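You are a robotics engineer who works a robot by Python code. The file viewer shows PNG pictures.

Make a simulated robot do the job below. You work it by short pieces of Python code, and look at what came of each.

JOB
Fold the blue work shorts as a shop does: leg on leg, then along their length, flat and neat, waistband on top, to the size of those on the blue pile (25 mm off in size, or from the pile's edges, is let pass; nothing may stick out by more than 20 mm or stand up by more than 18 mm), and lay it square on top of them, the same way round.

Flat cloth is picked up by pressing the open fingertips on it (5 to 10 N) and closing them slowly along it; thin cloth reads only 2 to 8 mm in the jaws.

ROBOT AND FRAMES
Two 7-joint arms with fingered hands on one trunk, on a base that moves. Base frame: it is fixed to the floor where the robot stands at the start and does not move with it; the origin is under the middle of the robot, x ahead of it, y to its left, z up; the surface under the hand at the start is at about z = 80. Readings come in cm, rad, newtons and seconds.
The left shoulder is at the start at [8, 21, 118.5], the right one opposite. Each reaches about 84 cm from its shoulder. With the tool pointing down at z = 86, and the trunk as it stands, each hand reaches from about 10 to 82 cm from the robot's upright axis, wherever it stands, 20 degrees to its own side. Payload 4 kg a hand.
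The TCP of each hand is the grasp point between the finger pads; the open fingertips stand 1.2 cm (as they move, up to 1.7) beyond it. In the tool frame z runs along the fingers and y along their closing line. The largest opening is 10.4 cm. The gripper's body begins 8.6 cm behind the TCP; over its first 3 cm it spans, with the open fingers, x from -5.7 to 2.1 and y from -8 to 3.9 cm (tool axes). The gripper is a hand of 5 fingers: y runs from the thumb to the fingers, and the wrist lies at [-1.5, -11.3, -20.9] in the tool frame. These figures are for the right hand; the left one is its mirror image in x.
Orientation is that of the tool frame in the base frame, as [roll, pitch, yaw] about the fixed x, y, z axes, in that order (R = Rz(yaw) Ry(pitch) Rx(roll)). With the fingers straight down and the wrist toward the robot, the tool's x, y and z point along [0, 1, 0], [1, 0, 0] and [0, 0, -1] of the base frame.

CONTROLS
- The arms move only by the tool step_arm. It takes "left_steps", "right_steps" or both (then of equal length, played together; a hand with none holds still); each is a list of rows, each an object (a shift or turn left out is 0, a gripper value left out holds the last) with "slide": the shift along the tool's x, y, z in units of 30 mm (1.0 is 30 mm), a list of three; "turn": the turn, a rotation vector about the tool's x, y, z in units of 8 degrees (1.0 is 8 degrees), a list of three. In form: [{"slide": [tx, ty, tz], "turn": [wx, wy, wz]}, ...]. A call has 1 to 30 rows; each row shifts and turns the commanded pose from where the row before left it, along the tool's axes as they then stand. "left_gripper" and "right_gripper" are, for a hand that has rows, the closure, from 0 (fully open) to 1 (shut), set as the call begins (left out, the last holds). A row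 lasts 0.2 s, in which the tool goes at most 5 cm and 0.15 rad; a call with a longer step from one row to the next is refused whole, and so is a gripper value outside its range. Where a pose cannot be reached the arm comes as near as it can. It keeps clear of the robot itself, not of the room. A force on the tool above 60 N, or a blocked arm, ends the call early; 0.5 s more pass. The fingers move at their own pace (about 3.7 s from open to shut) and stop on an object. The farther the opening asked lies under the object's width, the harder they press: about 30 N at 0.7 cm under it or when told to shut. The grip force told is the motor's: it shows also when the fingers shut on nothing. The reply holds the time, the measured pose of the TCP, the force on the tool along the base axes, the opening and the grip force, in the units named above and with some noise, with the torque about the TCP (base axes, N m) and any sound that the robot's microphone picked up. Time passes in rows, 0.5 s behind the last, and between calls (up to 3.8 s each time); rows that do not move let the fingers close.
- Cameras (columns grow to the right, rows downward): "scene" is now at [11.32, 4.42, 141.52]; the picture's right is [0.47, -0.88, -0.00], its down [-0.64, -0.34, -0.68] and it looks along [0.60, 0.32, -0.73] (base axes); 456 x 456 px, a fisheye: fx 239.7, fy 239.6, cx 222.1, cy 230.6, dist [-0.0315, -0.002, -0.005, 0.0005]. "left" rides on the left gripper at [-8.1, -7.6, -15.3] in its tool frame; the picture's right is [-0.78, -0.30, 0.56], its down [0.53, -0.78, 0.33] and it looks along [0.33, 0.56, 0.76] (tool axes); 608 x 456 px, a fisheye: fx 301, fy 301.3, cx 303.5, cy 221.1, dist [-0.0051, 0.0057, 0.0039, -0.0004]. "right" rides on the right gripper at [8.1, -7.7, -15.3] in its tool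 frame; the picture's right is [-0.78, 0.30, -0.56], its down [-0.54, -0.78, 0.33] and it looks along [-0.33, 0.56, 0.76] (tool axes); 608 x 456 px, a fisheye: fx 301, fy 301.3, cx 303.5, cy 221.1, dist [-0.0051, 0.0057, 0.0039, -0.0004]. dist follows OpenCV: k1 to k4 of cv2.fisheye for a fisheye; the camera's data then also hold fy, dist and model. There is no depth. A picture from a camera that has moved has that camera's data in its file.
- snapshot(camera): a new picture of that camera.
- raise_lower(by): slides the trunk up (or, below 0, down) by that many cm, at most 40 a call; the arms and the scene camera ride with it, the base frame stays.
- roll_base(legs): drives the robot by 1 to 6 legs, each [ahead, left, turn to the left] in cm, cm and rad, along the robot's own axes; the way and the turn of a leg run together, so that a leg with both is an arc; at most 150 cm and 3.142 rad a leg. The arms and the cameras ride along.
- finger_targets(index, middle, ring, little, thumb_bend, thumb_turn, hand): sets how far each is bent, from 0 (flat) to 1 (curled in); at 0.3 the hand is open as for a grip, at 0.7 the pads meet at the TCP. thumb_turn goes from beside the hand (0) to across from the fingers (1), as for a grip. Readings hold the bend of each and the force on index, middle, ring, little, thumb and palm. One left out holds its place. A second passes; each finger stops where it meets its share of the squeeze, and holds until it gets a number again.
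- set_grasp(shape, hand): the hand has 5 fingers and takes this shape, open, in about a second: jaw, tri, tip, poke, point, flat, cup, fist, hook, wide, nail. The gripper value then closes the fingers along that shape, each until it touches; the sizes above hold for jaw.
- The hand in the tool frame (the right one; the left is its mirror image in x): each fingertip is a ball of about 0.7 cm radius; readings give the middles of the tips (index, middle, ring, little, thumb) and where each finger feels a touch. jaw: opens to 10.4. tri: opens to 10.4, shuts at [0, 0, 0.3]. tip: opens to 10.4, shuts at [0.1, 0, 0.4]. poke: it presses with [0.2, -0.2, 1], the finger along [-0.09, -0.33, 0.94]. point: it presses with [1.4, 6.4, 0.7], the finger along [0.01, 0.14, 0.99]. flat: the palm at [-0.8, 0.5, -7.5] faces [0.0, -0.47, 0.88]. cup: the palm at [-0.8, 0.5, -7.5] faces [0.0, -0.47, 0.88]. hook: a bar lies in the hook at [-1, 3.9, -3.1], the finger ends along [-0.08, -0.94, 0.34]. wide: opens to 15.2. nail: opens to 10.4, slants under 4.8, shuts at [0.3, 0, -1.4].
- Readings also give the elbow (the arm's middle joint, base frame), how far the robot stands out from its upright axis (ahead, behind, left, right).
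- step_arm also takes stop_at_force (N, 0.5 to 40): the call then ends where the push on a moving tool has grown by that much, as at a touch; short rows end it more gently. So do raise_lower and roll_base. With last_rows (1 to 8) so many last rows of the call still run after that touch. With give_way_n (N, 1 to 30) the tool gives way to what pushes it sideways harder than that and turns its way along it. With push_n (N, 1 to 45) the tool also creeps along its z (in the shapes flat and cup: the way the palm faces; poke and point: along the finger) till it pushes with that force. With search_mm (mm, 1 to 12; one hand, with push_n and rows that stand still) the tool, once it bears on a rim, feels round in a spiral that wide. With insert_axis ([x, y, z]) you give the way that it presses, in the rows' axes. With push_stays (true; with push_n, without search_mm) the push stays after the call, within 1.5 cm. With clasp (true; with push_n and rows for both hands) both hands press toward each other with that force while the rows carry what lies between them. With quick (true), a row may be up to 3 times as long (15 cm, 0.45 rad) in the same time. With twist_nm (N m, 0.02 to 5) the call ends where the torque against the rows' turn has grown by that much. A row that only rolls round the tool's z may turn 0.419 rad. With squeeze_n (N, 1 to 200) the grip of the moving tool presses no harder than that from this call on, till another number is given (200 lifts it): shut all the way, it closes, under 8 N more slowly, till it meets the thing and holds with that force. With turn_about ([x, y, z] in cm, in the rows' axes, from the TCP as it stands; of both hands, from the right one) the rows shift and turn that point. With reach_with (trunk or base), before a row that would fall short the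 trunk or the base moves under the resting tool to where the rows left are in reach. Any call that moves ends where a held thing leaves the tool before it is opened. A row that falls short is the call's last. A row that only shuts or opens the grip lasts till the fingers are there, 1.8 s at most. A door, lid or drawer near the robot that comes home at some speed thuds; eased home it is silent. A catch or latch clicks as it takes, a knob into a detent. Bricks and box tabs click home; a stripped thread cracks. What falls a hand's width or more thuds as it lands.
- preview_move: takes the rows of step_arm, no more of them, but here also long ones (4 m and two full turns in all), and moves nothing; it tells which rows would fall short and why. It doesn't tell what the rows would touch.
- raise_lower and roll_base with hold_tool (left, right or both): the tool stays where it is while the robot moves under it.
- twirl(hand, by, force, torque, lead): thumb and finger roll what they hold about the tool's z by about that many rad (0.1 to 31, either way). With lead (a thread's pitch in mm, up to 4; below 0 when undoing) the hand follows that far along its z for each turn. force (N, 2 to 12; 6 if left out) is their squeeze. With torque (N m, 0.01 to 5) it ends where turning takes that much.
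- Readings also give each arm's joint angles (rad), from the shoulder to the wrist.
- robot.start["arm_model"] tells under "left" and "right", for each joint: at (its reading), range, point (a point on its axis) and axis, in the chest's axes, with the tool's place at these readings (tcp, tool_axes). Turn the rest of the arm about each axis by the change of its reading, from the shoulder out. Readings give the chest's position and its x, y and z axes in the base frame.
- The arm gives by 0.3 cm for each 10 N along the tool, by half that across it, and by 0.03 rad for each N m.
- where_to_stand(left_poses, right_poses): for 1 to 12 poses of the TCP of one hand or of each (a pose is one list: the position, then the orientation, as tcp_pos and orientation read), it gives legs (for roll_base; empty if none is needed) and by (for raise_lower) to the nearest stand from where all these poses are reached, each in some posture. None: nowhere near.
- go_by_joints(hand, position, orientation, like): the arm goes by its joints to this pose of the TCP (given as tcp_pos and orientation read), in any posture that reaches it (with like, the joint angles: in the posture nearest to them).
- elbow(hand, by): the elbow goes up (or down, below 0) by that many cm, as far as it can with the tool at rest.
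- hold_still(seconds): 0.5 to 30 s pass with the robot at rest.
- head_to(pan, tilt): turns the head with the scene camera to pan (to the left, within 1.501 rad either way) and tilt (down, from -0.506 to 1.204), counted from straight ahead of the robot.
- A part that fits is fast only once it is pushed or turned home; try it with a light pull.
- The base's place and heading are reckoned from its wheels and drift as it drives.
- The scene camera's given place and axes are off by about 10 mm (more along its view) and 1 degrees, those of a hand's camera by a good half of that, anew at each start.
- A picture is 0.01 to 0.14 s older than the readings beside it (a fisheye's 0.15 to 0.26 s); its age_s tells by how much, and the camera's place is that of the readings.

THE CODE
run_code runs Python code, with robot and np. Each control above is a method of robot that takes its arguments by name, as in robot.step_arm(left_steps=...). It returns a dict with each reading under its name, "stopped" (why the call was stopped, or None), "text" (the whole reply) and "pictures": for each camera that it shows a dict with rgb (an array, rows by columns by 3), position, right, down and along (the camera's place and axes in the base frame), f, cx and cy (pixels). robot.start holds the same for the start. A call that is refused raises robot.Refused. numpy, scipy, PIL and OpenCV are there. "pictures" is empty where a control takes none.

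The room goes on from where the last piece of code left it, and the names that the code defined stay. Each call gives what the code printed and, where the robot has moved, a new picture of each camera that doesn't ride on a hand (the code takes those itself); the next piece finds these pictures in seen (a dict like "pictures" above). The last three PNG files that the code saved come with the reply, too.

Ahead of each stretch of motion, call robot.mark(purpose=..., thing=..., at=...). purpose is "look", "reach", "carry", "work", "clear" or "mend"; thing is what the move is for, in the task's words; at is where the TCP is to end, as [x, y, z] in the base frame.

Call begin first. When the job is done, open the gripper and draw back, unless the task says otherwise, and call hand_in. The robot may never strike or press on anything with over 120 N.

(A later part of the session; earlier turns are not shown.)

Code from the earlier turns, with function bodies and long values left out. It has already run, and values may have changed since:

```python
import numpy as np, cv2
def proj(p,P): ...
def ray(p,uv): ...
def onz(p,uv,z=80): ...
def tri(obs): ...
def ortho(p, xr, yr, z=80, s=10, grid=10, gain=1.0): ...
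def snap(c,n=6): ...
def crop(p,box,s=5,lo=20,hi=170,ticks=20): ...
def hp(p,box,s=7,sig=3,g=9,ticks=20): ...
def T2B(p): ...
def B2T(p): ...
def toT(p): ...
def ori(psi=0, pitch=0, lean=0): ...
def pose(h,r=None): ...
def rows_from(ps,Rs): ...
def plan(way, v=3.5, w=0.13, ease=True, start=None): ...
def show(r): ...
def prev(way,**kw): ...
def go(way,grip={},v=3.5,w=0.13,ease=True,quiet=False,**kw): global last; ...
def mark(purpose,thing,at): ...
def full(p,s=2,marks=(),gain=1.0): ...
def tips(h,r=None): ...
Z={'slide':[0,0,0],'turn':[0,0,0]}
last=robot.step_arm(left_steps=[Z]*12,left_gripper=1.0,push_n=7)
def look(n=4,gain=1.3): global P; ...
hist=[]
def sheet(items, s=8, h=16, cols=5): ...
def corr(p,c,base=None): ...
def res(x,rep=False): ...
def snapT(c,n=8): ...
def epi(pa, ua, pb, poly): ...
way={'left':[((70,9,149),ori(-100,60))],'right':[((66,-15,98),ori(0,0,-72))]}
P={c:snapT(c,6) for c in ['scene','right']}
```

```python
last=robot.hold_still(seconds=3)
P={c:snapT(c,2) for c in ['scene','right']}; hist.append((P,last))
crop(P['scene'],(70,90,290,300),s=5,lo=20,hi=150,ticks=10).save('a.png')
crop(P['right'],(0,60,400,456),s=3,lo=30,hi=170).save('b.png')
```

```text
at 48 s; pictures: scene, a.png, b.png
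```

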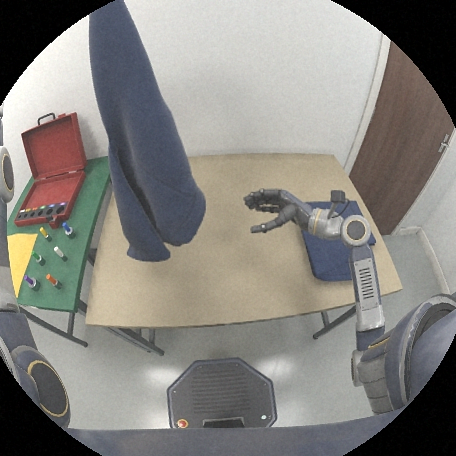

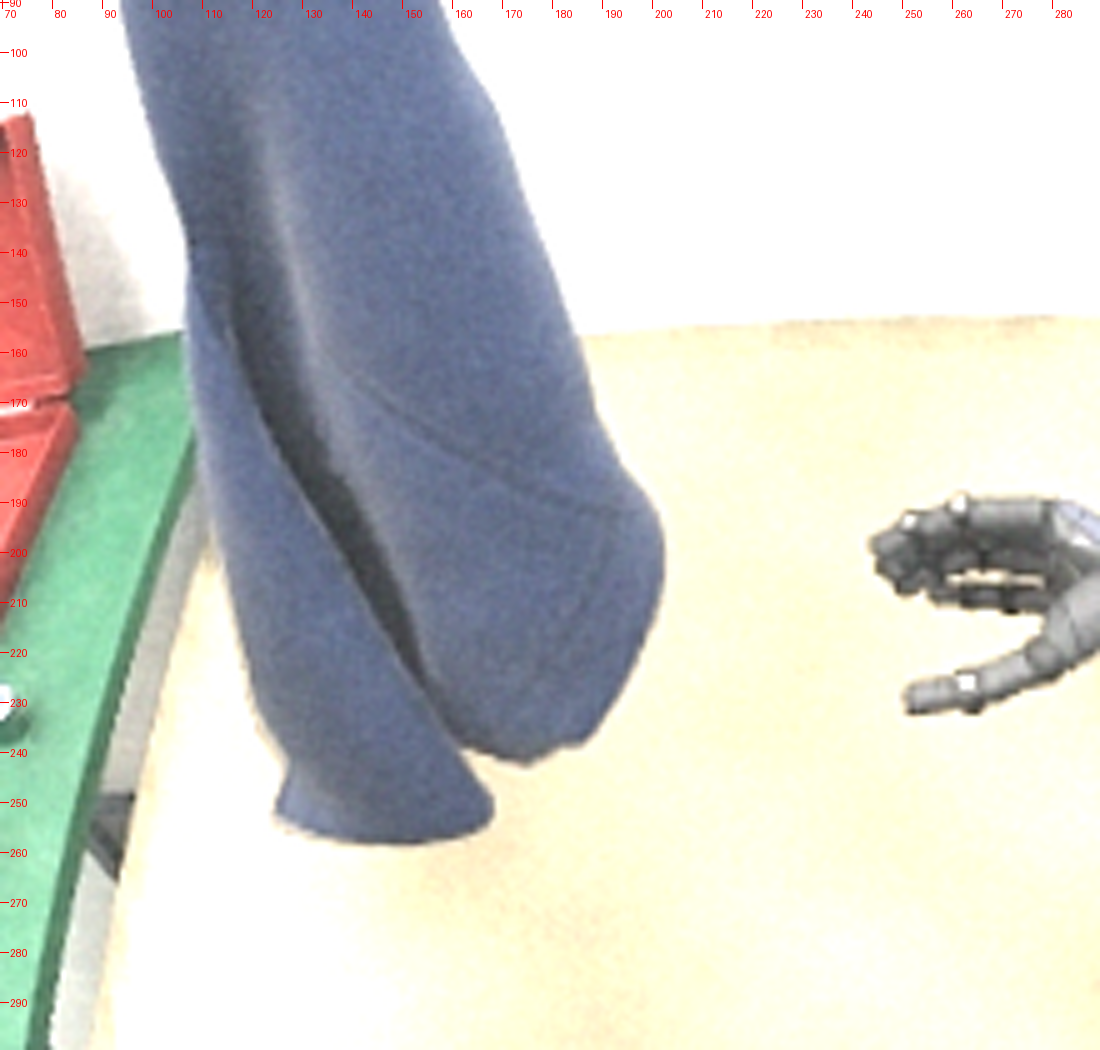

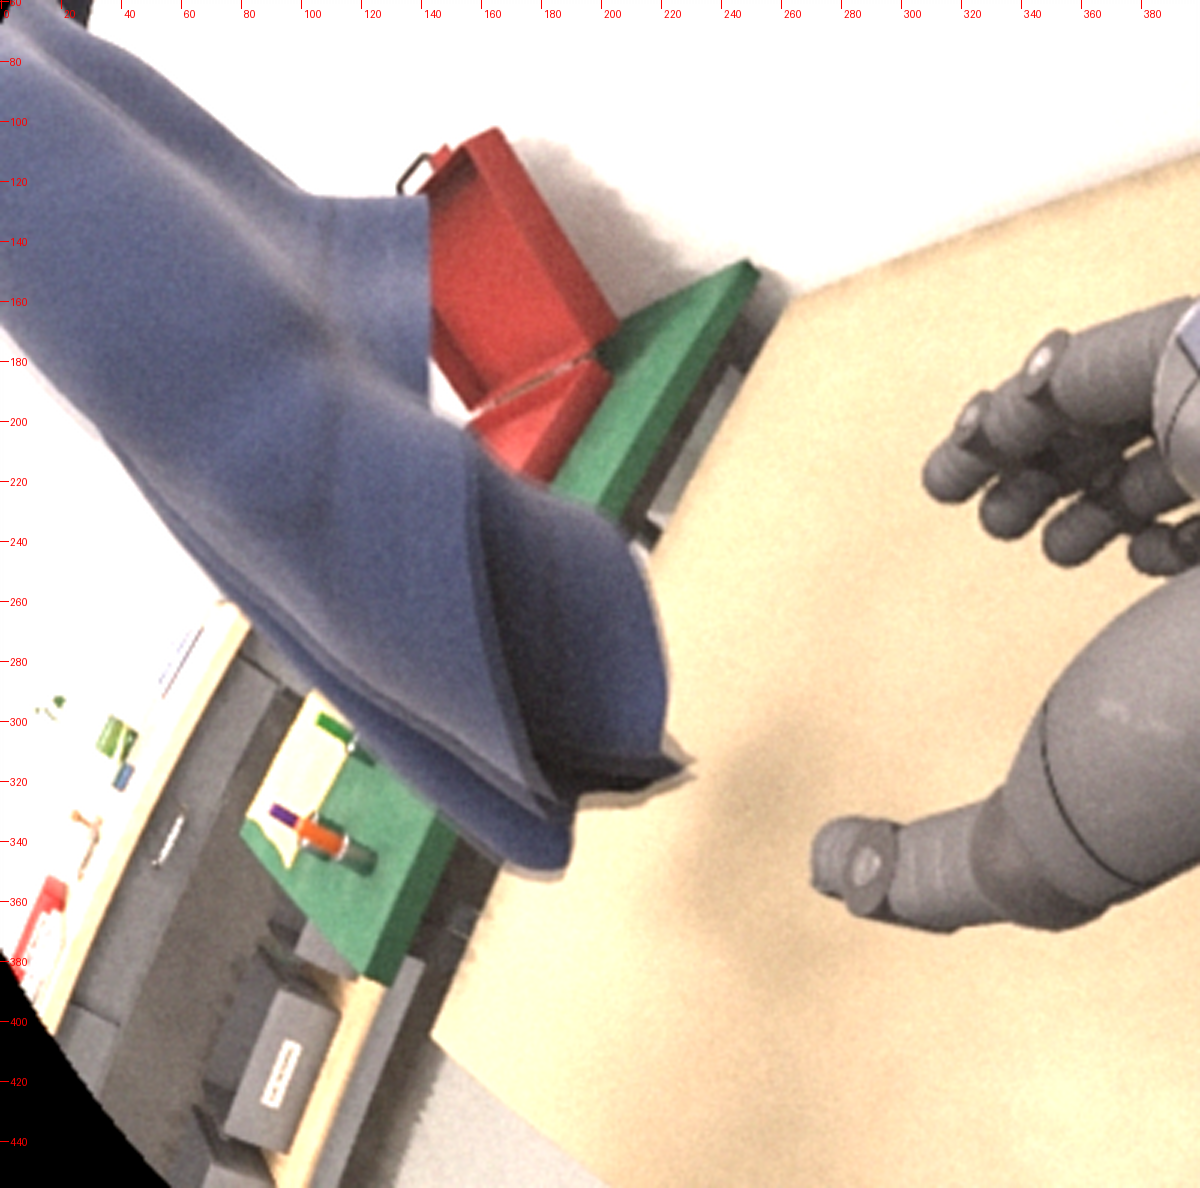

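```python
S,Rr=P['scene'],P['right']
print('cam',np.round(Rr['position'],1))
print('junction',tri([(S,(193,192)),(Rr,(108,232))]))
edge=[(190,175),(195,186),(201,194),(202.5,202),(200,214),(195,227),(186,239),(181,239),(175,243),(162,239)]
for u in [(157,205),(159,245),(165,285),(175,315),(185,329),(200,327),(215,325),(231,316)]: print(u,epi(Rr,u,S,edge))
print('bulge',tri([(S,(168,252)),(Rr,(188,350))]))
for name,u in [('W2',(231,316)),('W1',(142,125)),('back',(208,238)),('back2',(222,295))]:
    d=ray(Rr,u)
    print(name,[ (np.round(Rr['position']+t*d,1).tolist(),np.round(proj(S,Rr['position']+t*d)).tolist()) for t in (32,36,40,44)])
print('grip',np.round(tips('left')[[0,4]].mean(0),1))
```

```text
cam [ 60.  -26.7 110.5]
junction (array([ 66.32479502,  -2.2611931 , 107.36463209]), [array([-0. ,  0.9]), array([-0.3, -2.2])])
(157, 205) (np.float64(0.0), array([ 70.7,  -2.6, 105.1]), array([195.3, 186.4]))
(159, 245) (np.float64(0.0), array([ 67.5,  -4. , 103.4]), array([202.5, 201.8]))
(165, 285) (np.float64(0.30000000000000004), array([ 65.3,  -2.9, 100.9]), array([198.6, 217.7]))
(175, 315) (np.float64(0.1), array([63.9, -0.9, 97.8]), array([190.8, 232.5]))
(185, 329) (np.float64(2.8), array([63.8,  3.1, 94.1]), array([175.2, 242.9]))
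(200, 327) (np.float64(3.6999999999999997), array([64.9,  3.4, 92.3]), array([175.2, 242.9]))
(215, 325) (np.float64(4.8), array([66.2,  3.8, 90.3]), array([175., 243.]))
(231, 316) (np.float64(0.0), array([68.1,  4.2, 88.1]), array([175.2, 242.9]))
bulge (array([62.2893675 ,  5.03383605, 91.88184603]), [array([1. , 2.5]), array([-1.5, -5.3])])
W2 [([66.7, -1.4, 92.2], [195.0, 237.0]), ([67.5, 1.8, 89.9], [183.0, 240.0]), ([68.3, 4.9, 87.6], [173.0, 244.0]), ([69.2, 8.1, 85.3], [163.0, 247.0])]
W1 [([77.3, 0.2, 110.8], [180.0, 149.0]), ([79.5, 3.6, 110.8], [166.0, 145.0]), ([81.6, 6.9, 110.8], [153.0, 142.0]), ([83.8, 10.3, 110.8], [141.0, 139.0])]
back [([72.7, -0.2, 98.0], [187.0, 203.0]), ([74.3, 3.2, 96.4], [175.0, 204.0]), ([75.9, 6.5, 94.8], [164.0, 205.0]), ([77.5, 9.8, 93.3], [153.0, 206.0])]
back2 [([68.3, -0.7, 93.8], [191.0, 228.0]), ([69.3, 2.5, 91.7], [180.0, 231.0]), ([70.3, 5.8, 89.6], [169.0, 233.0]), ([71.4, 9.0, 87.5], [159.0, 236.0])]
grip [ 70.7   8.2 150.8]
at 48 s; pictures: none, as the robot has not moved
```

```python
mark("reach","waistband corner of the shorts",(68,-3,100))
last=robot.raise_lower(by=8); show(last)
way={'right':[((68,-3.5,99.8),ori(0,0,-86))]}
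prev(way)
```

```text
left T [ 71.44   9.29 156.75] y [-0.04 -0.49  0.87] z [-0.06 -0.87 -0.49] F [ 2.9 -2.6 -3.2] w 0.94 gf 30.0 ff [0.0, 0.1, 0.0, 0.1, 0.1, 0.0] elb [ 54.  29. 135.]
right T [ 67.52 -15.08 106.09] y [ 1.  0. -0.] z [-0.    0.95 -0.32] F [ 1.4 -0.9  0.7] w 7.28 gf 0.0 ff [0.0, 0.1, 0.0, 0.1, 0.0, 0.0] elb [ 28. -37.  99.]
t 49.8 stopped None chest [ 20.1  -3.2 126.4]
5 rows: every row is in reach
right fingertips at the last pose, as now bent (base frame): [[68.1, 24.2, 100.4], [68.2, 24.1, 98.7], [68.4, 23.6, 97.1], [69.1, 22.4, 95.7], [60.1, 20.8, 99.8]]
at 51 s; pictures: scene
```

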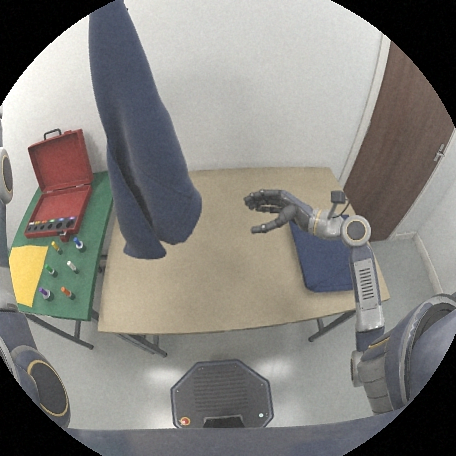

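```python
go({'right':[((68,-3.5,99.8),ori(0,0,-86))]},v=3)
Rprev=P['right']
P={c:snapT(c,1) for c in ['scene','right']}; hist.append((P,last))
crop(P['scene'],(70,130,290,300),s=5,lo=20,hi=150,ticks=10).save('a.png')
crop(P['right'],(60,60,420,400),s=3,lo=30,hi=170).save('b.png')
print(np.round(proj(P['right'],[68,3.7,96.5])),np.round(proj(P['right'],[68,5,100])))
```

```text
left T [ 71.38   9.3  156.82] y [-0.04 -0.49  0.87] z [-0.06 -0.87 -0.49] F [ 0.5 -1.1 -3.1] w 0.94 gf 30.2 ff [0.0, 0.0, 0.0, 0.0, 0.0, 0.0] elb [ 54.  29. 135.]
right T [67.91 -3.54 99.8 ] y [ 1.  0. -0.] z [-0.    1.   -0.07] F [-0.9 -1.1  2. ] w 7.28 gf 0.1 ff [0.0, 0.1, 0.0, 0.0, 0.0, 0.1] elb [ 27. -28.  97.]
t 55.3 stopped None chest [ 20.1  -3.2 126.4]
["right joints allow a turn about the tool's z of: [3.316, -2.269]"]
[281. 308.] [241. 290.]
at 57 s; pictures: scene, a.png, b.png
```

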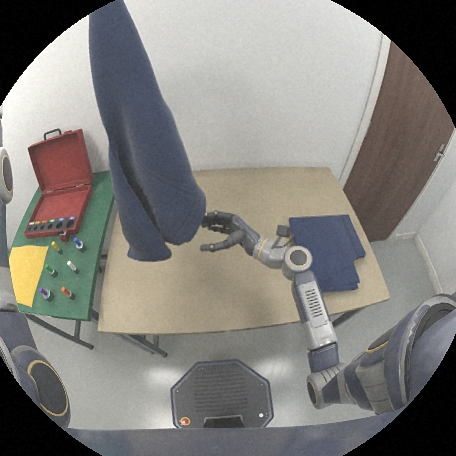

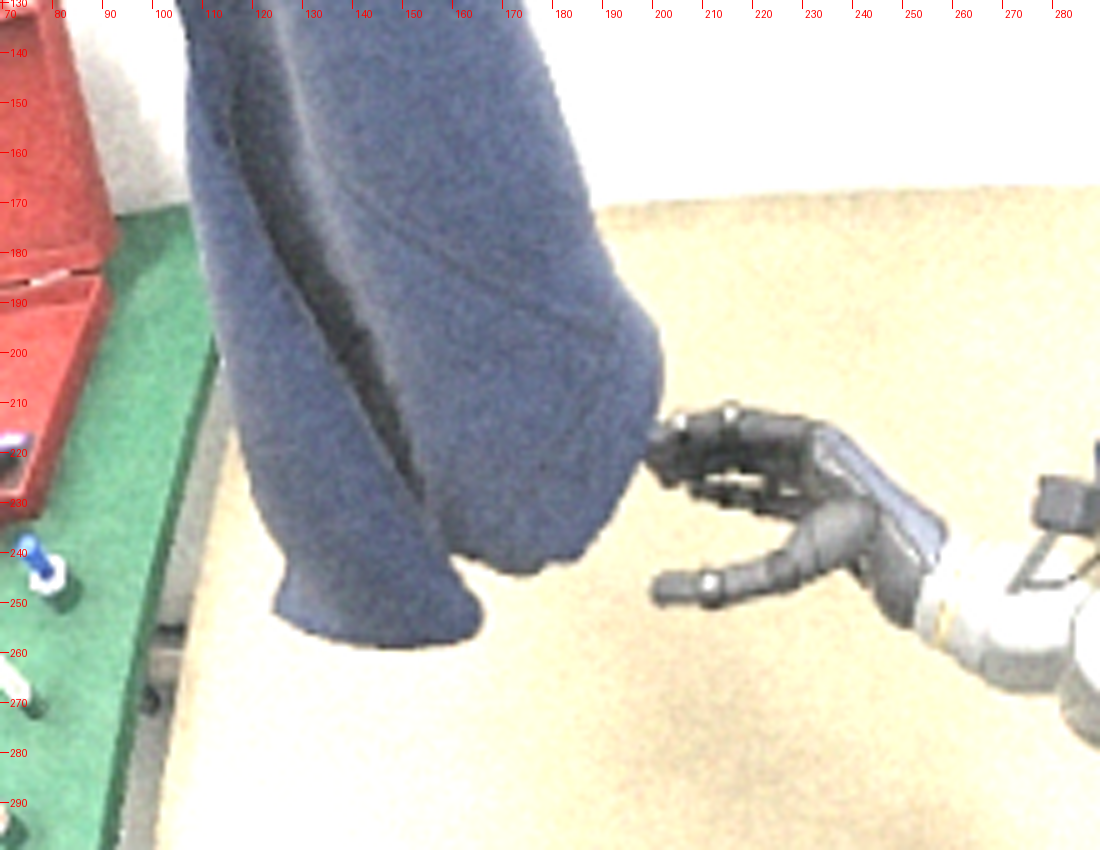

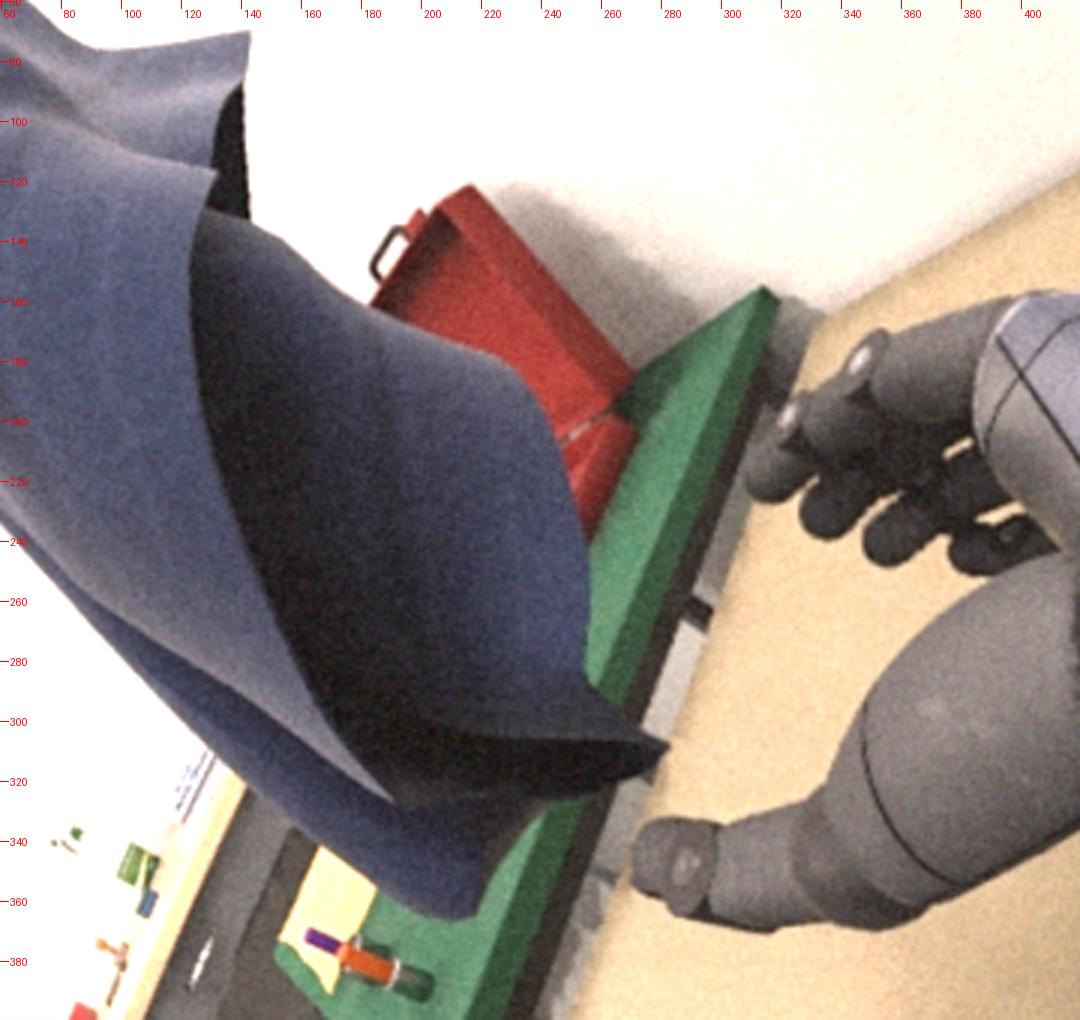

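```python
Rp=dict(Rprev); Rp['position']=Rprev['position']+np.array([0.07,0.04,7.98])
Rr=P['right']
print('W2',tri([(Rp,(231,316)),(Rr,(283,308))]))
print('W1',tri([(Rp,(142,125)),(Rr,(143,70))]))
print('notch',tri([(Rp,(220,303)),(Rr,(255,287))]))
print('back',tri([(Rp,(206,236)),(Rr,(233,184))]))
print('front low',tri([(Rp,(185,329)),(Rr,(192,327))]))
print('bulge',tri([(Rp,(187,350)),(Rr,(215,365))]))
for u in [(215,325),(200,327)]: print(u,epi(Rp,u,Rr,[(192,327),(230,325),(262,325),(283,308)]))
for u in [(222,280),(216,255)]: print(u,epi(Rp,u,Rr,[(233,184),(250,220),(256,260),(255,287)]))
```

```text
W2 (array([68.28755169,  4.44685758, 95.89848987]), [array([ 0.3, -0.1]), array([-0.4,  0.2])])
W1 (array([ 79.8663634 ,   4.07006443, 118.76770032]), [array([ 0.2, -0.1]), array([-0.2,  0.1])])
notch (array([ 67.85954913,   1.46006575, 100.34646248]), [array([-1.7,  1.1]), array([ 2.4, -1.9])])
back (array([ 73.33333779,   0.82375172, 105.76195534]), [array([ 0.8, -0.3]), array([-1.1,  0.5])])
front low (array([ 62.92941505,  -0.83198539, 104.19207124]), [array([-1.5,  2.8]), array([ 2.3, -4.7])])
bulge (array([61.56986414,  4.54895132, 99.80693729]), [array([-0.6,  1.7]), array([ 0.8, -2.6])])
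(215, 325) (np.float64(0.2), array([66.6,  6.9, 96. ]), array([261.2, 325. ]))
(200, 327) (np.float64(0.0), array([65. ,  4.3, 99.6]), array([234.9, 325. ]))
(222, 280) (np.float64(0.0), array([ 68.7,  -3.3, 104.2]), array([251.5, 230.3]))
(216, 255) (np.float64(1.7), array([ 73. ,   2.6, 102.7]), array([249.1, 218.2]))
at 57 s; pictures: none, as the robot has not moved
```

```python
mark("reach","waistband corner of the shorts",(67.7,5.8,98.6))
go({'right':[((68,0,98.8),ori(3,0,-86)),((67.7,5.8,98.6),ori(6,0,-86))]},v=2,grip={'right':0.38},quiet=True)
Pm=snapT('right',1)
crop(Pm,(60,60,460,420),s=3,lo=30,hi=170).save('a.png')
last=robot.step_arm(right_steps=[Z]*8,right_gripper=1.0); show(last); print(last['right_fingertips'])
P={c:snapT(c,1) for c in ['scene','right']}
crop(P['scene'],(70,130,290,300),s=5,lo=20,hi=150,ticks=10).save('b.png')
crop(P['right'],(60,60,460,420),s=3,lo=30,hi=170).save('c.png')
```

```text
left T [ 71.32   9.28 156.83] y [-0.04 -0.49  0.87] z [-0.06 -0.87 -0.49] F [ 2.6 -1.4 -2.9] w 0.94 gf 29.8 ff [0.0, 0.1, 0.0, 0.0, 0.0, 0.0] elb [ 54.  29. 135.]
right T [67.73  5.79 98.7 ] y [0.99 0.1  0.  ] z [-0.1   0.99 -0.07] F [ 0.3 -1.5  1.6] w 0.0 gf 30.0 ff [0.0, 0.1, 0.0, 0.0, 0.1, 0.0] elb [ 32. -31.  98.]
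t 64.6 stopped None chest [ 20.1  -3.2 126.4]
["right joints allow a turn about the tool's z of: [0.0, -1.745]"]
[[0.7, 0.51, 0.48], [-1.09, -0.23, 0.25], [-2.77, -0.12, 0.09], [-4.21, 0.26, -1.25], [-0.13, -0.45, 0.16]]
at 65 s; pictures: scene, a.png, b.png, c.png
```

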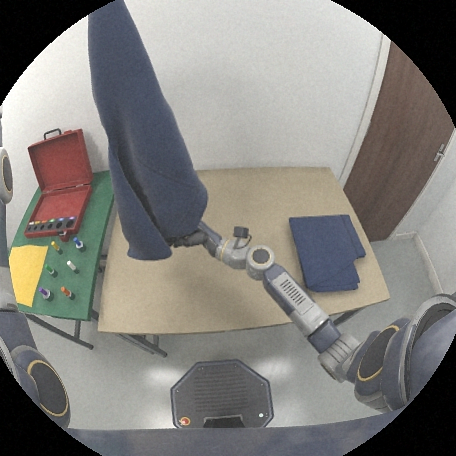

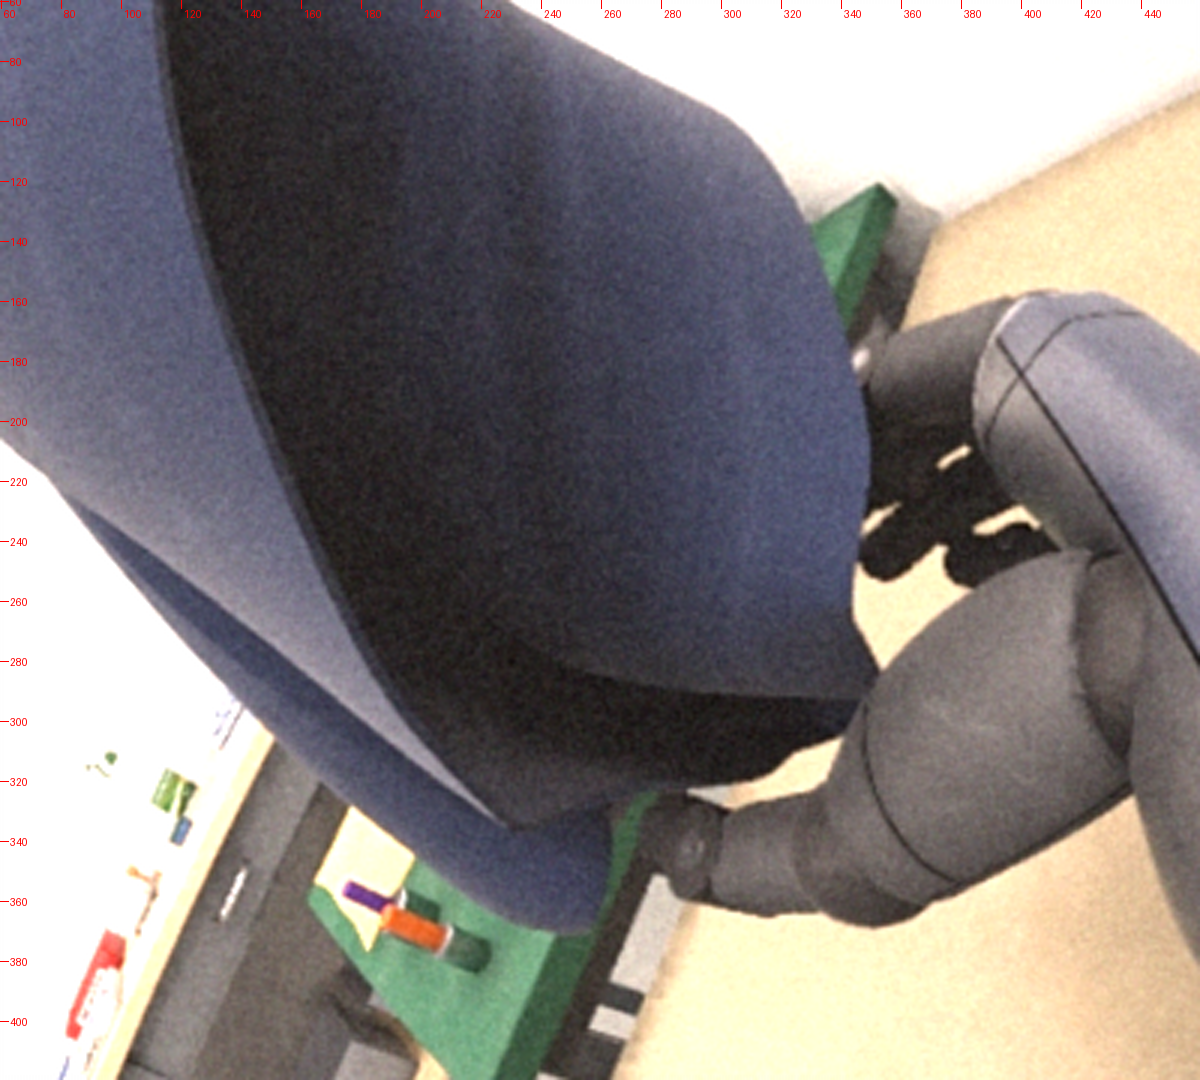

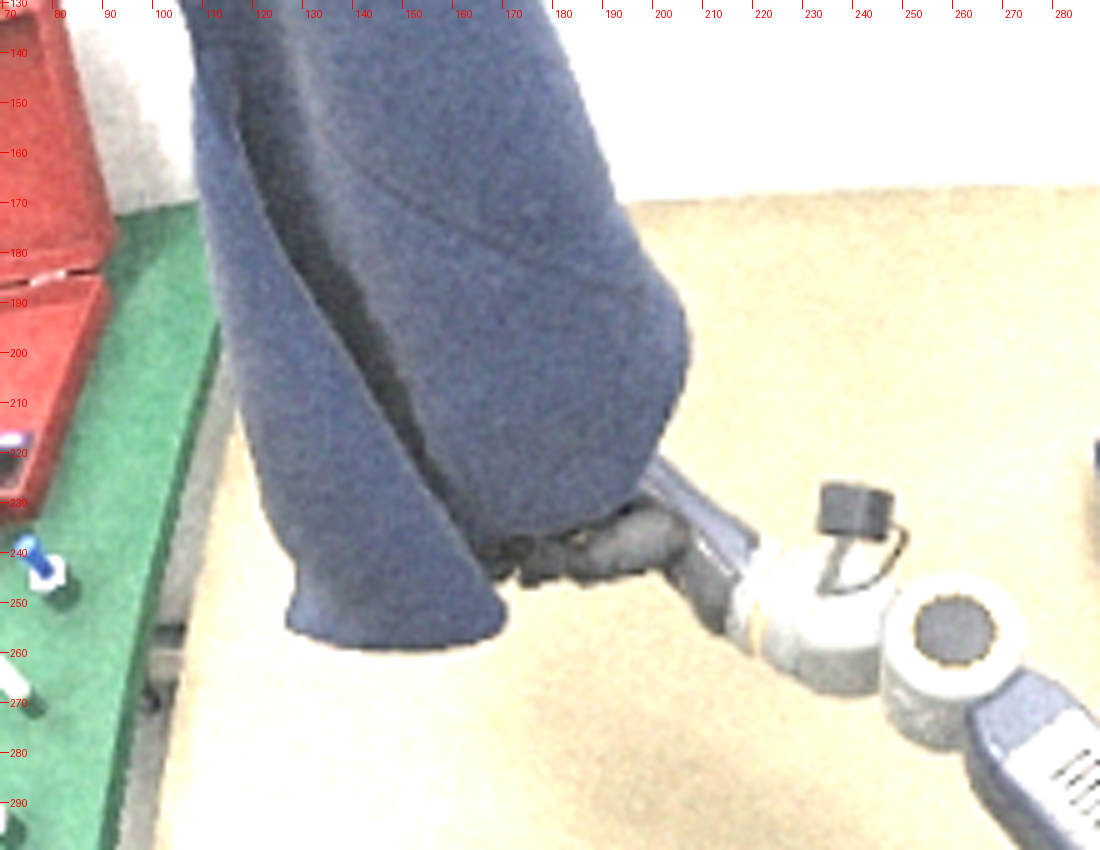

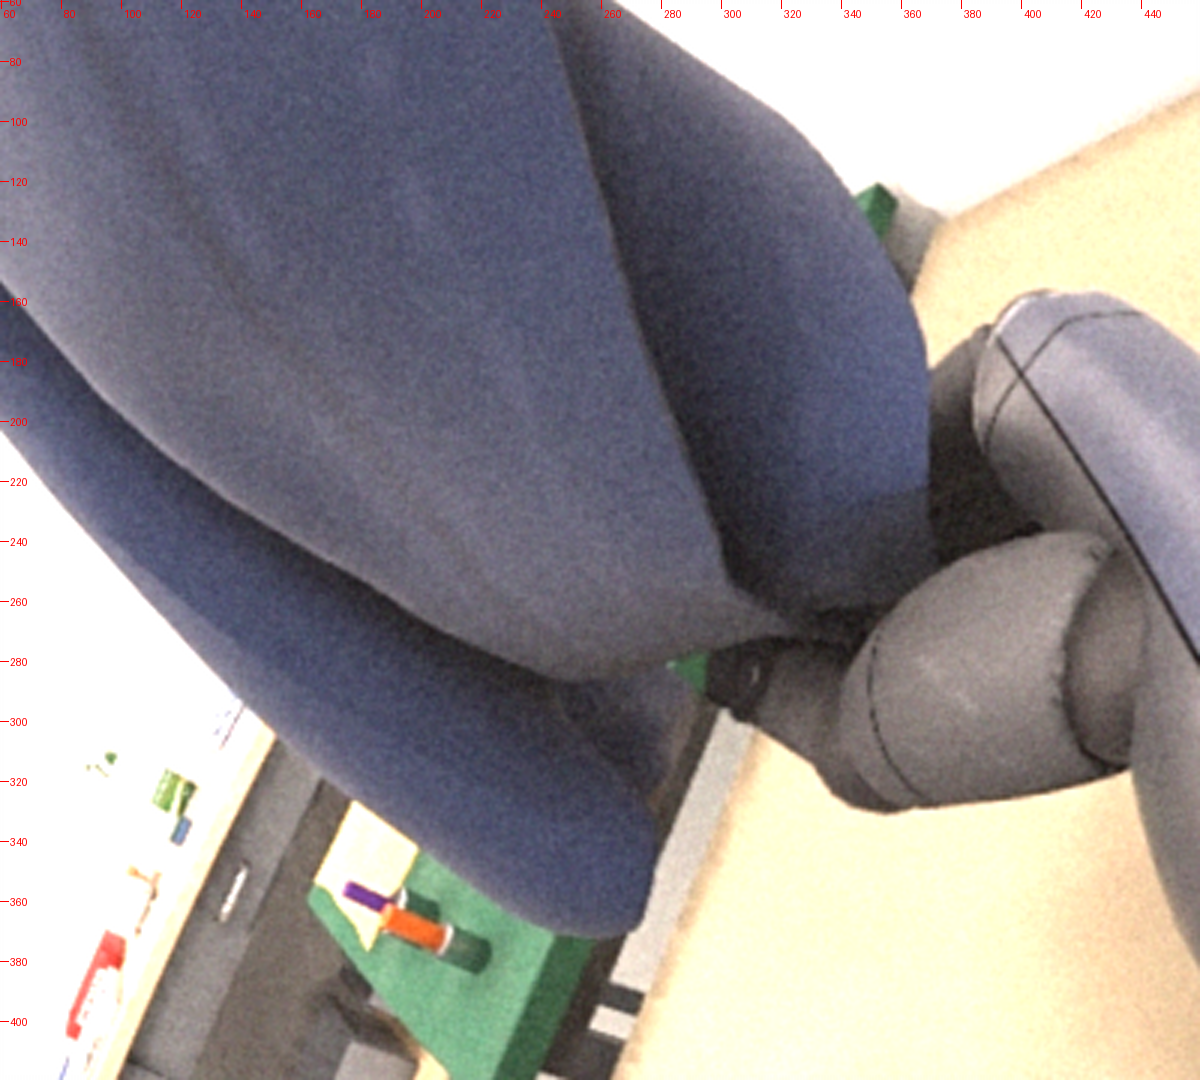

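```python
way={'right':[((68,-8,104),ori(8,5,-70)),((70,-22,126),ori(15,40,-25))],
     'left':[((71,13,150),ori(-85,58)),((70,22,124),ori(-50,45,15))]}
prev(way,v=3)
```

```text
16 rows: every row is in reach
left fingertips at the last pose, as now bent (base frame): [[58.3, 45.0, 125.9], [57.7, 47.3, 124.2], [59.4, 48.1, 124.6], [59.9, 50.0, 125.4], [57.1, 45.8, 125.5]]
right fingertips at the last pose, as now bent (base frame): [[73.0, 6.6, 126.1], [73.9, 5.2, 125.2], [75.1, 4.2, 124.9], [76.2, 2.6, 125.5], [73.0, 5.6, 125.4]]
at 65 s; pictures: scene
```

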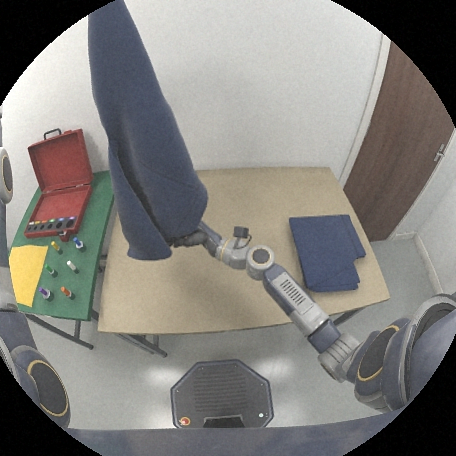

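```python
mark("work","blue work shorts",(70,-22,126))
go(way,v=3)
look(1)
```

```text
left T [ 70.02  21.94 124.02] y [ 0.45 -0.54  0.71] z [ 0.24 -0.69 -0.68] F [ 1.7 -0.4 -0.2] w 0.94 gf 29.8 ff [0.0, 0.0, 0.0, 0.0, 0.0, 0.0] elb [ 41.  38. 109.]
right T [ 69.89 -22.09 125.86] y [0.74 0.2  0.64] z [ 0.45  0.56 -0.69] F [ 1.4  0.2 -0.9] w 0.0 gf 30.0 ff [0.0, 0.1, 0.1, 0.0, 0.0, 0.1] elb [ 34. -50. 112.]
t 69.1 stopped None chest [ 20.1  -3.2 126.4]
["left joints allow a turn about the tool's z of: [1.396, -2.793]", "right joints allow a turn about the tool's z of: [2.443, -2.967]"]
at 71 s; pictures: scene, a.png, b.png, c.png
```

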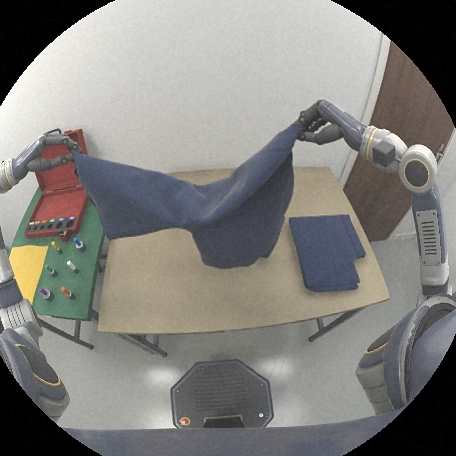

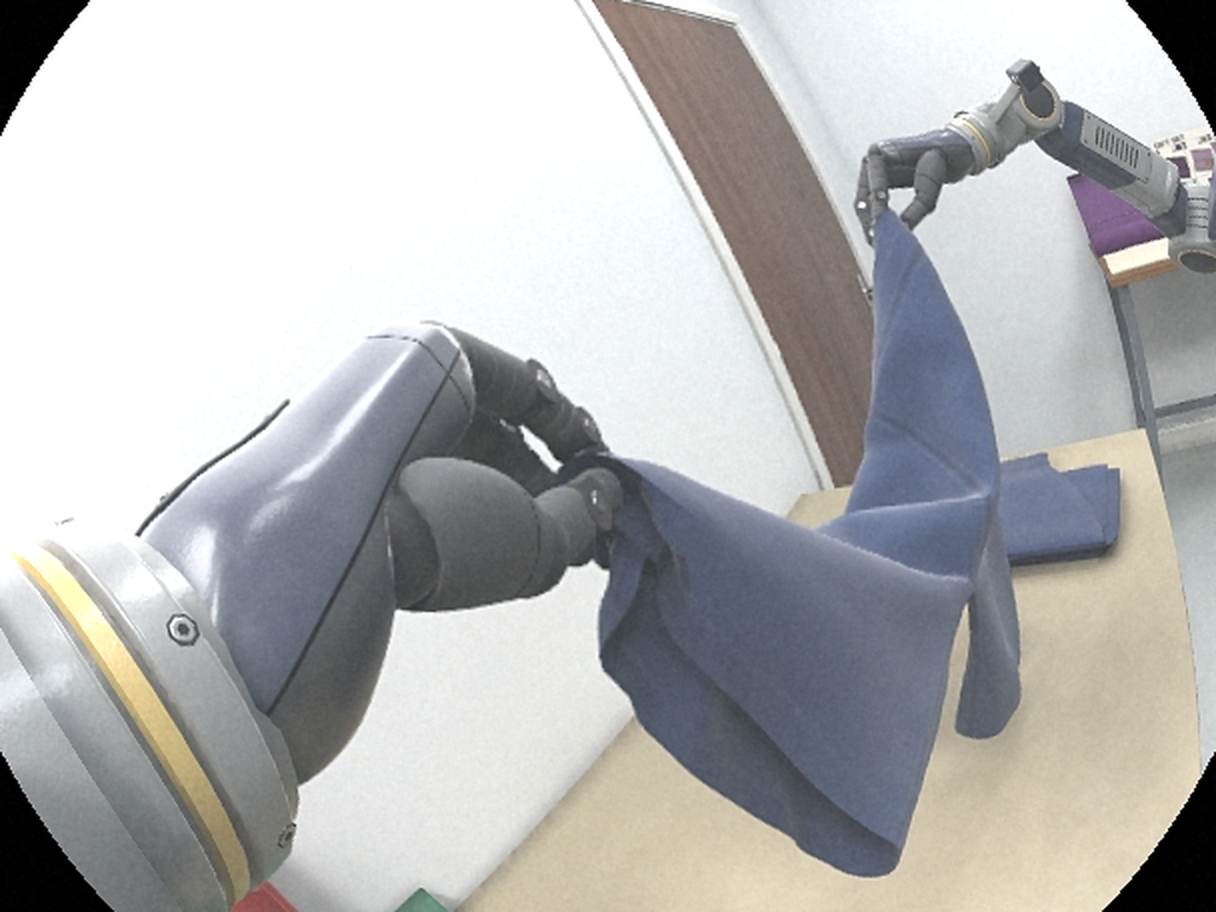

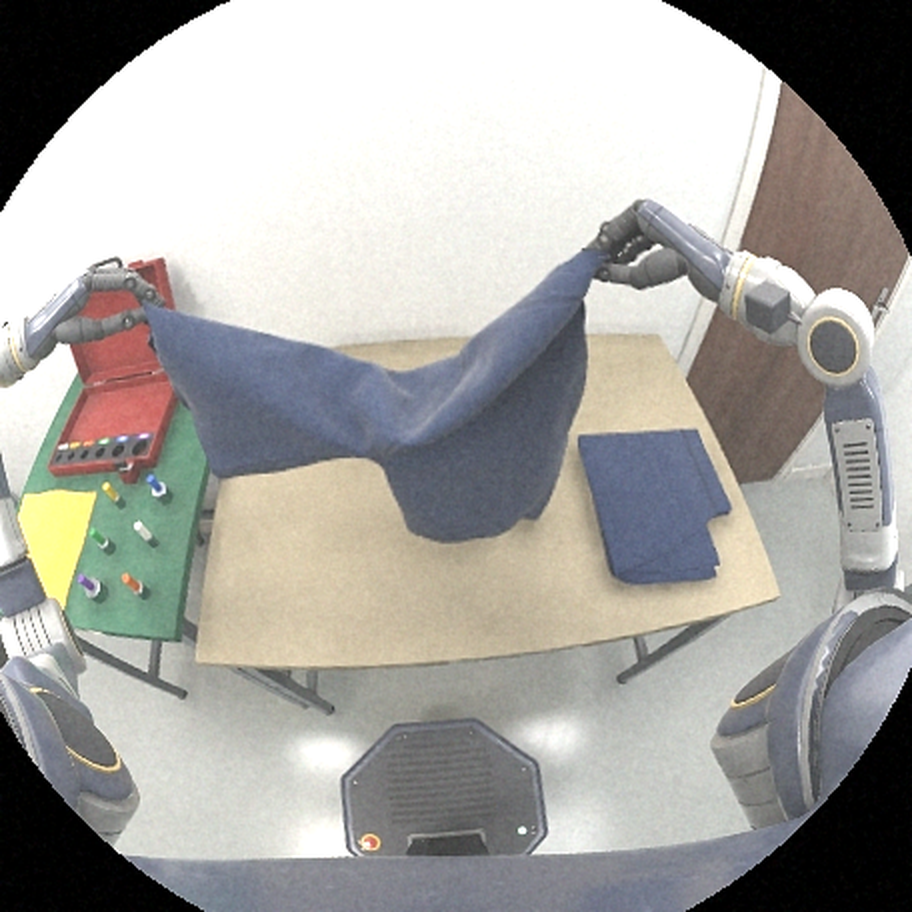

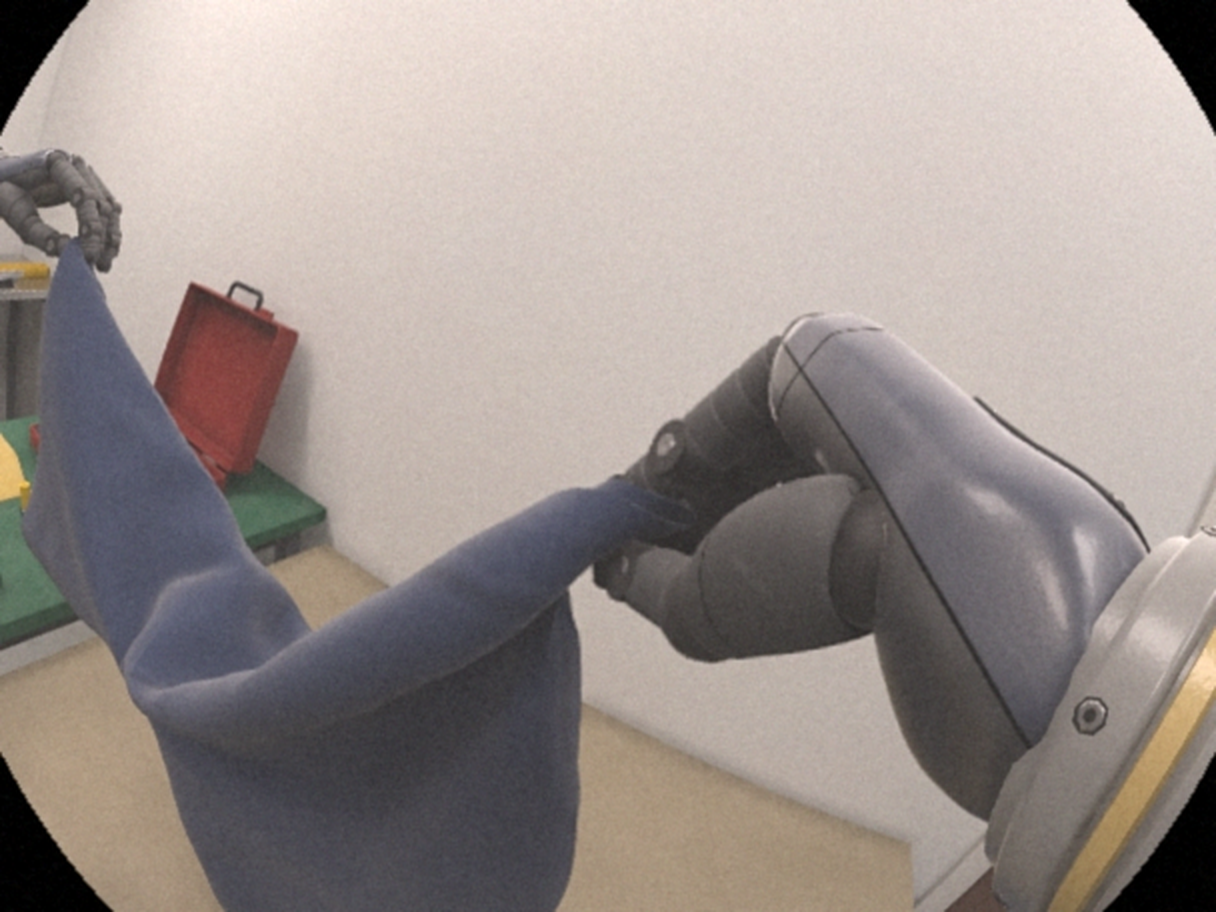

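```python
way={'right':[((70,-14,142),ori(30,50,-15)),((70,-8,152),ori(50,55,-5))],
     'left':[((68,16,110),ori(-35,30,35)),((66,4,96),ori(-20,15,55))]}
prev(way,v=3)
```

```text
14 rows: every row is in reach
left fingertips at the last pose, as now bent (base frame): [[62.4, 27.9, 97.0], [60.4, 29.2, 95.3], [61.8, 30.0, 94.2], [62.1, 32.0, 93.7], [61.1, 28.5, 97.1]]
right fingertips at the last pose, as now bent (base frame): [[67.4, 19.6, 152.2], [69.1, 18.6, 151.6], [70.5, 18.1, 151.7], [71.8, 16.9, 152.7], [68.0, 18.6, 151.7]]
at 73 s; pictures: scene
```

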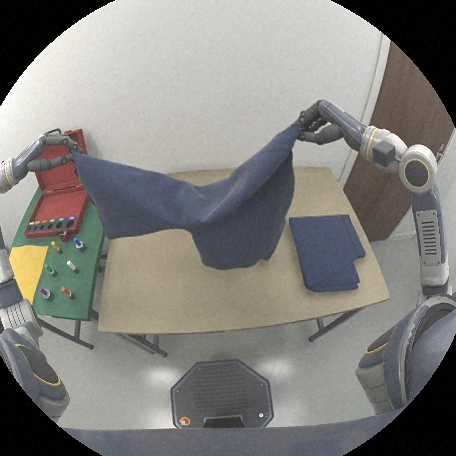

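```python
mark("work","blue work shorts",(70,-8,152))
go(way,v=3)
if not last['stopped']:
    mark("clear","hem corner of the shorts",(66,18,104))
    last=robot.step_arm(left_steps=[Z]*4,left_gripper=0.35); show(last)
    go({'left':[((65,10,99),ori(-15,10,60)),((67,19,108),ori(0,0,80))]},v=3)
look(1)
```

```text
left T [66.03  4.   95.97] y [ 0.91 -0.33  0.26] z [-0.14 -0.82 -0.56] F [ 2.7 -1.2 -0.1] w 0.94 gf 29.6 ff [0.0, 0.0, 0.0, 0.1, 0.0, 0.0] elb [30. 23. 97.]
right T [ 70.01  -8.15 151.98] y [0.36 0.44 0.82] z [ 0.46  0.68 -0.57] F [ 0.6 -0.2 -2.5] w 0.0 gf 29.5 ff [0.0, 0.0, 0.1, 0.1, 0.0, 0.0] elb [ 50. -44. 130.]
t 76.7 stopped None chest [ 20.1  -3.3 126.4]
["left joints allow a turn about the tool's z of: [2.443, -3.316]", "right joints allow a turn about the tool's z of: [0.0, -1.222]"]
left T [66.02  4.03 96.  ] y [ 0.91 -0.33  0.26] z [-0.14 -0.82 -0.56] F [ 2.7 -1.2  0. ] w 6.79 gf 0.0 ff [0.1, 0.1, 0.0, 0.0, 0.0, 0.0] elb [30. 23. 97.]
right T [ 70.    -8.17 151.99] y [0.36 0.44 0.82] z [ 0.46  0.68 -0.57] F [ 0.5 -0.2 -2.8] w 0.0 gf 29.5 ff [0.0, 0.1, 0.0, 0.0, 0.0, 0.1] elb [ 50. -44. 130.]
t 79.2 stopped None chest [ 20.1  -3.3 126.4]
["left joints allow a turn about the tool's z of: [2.443, -3.316]"]
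left T [ 67.05  19.09 107.99] y [1. 0. 0.] z [ 0.   -0.99 -0.17] F [ 1.7 -0.4  1.4] w 6.83 gf 0.0 ff [0.1, 0.0, 0.0, 0.0, 0.0, 0.0] elb [31. 28. 98.]
right T [ 70.01  -8.1  151.99] y [0.36 0.44 0.82] z [ 0.46  0.68 -0.57] F [ 0.6 -0.6 -2.8] w 0.0 gf 29.9 ff [0.0, 0.0, 0.0, 0.0, 0.0, 0.0] elb [ 50. -44. 130.]
t 81.5 stopped None chest [ 20.1  -3.2 126.4]
["left joints allow a turn about the tool's z of: [1.571, -2.618]"]
at 83 s; pictures: scene, a.png, b.png, c.png
```

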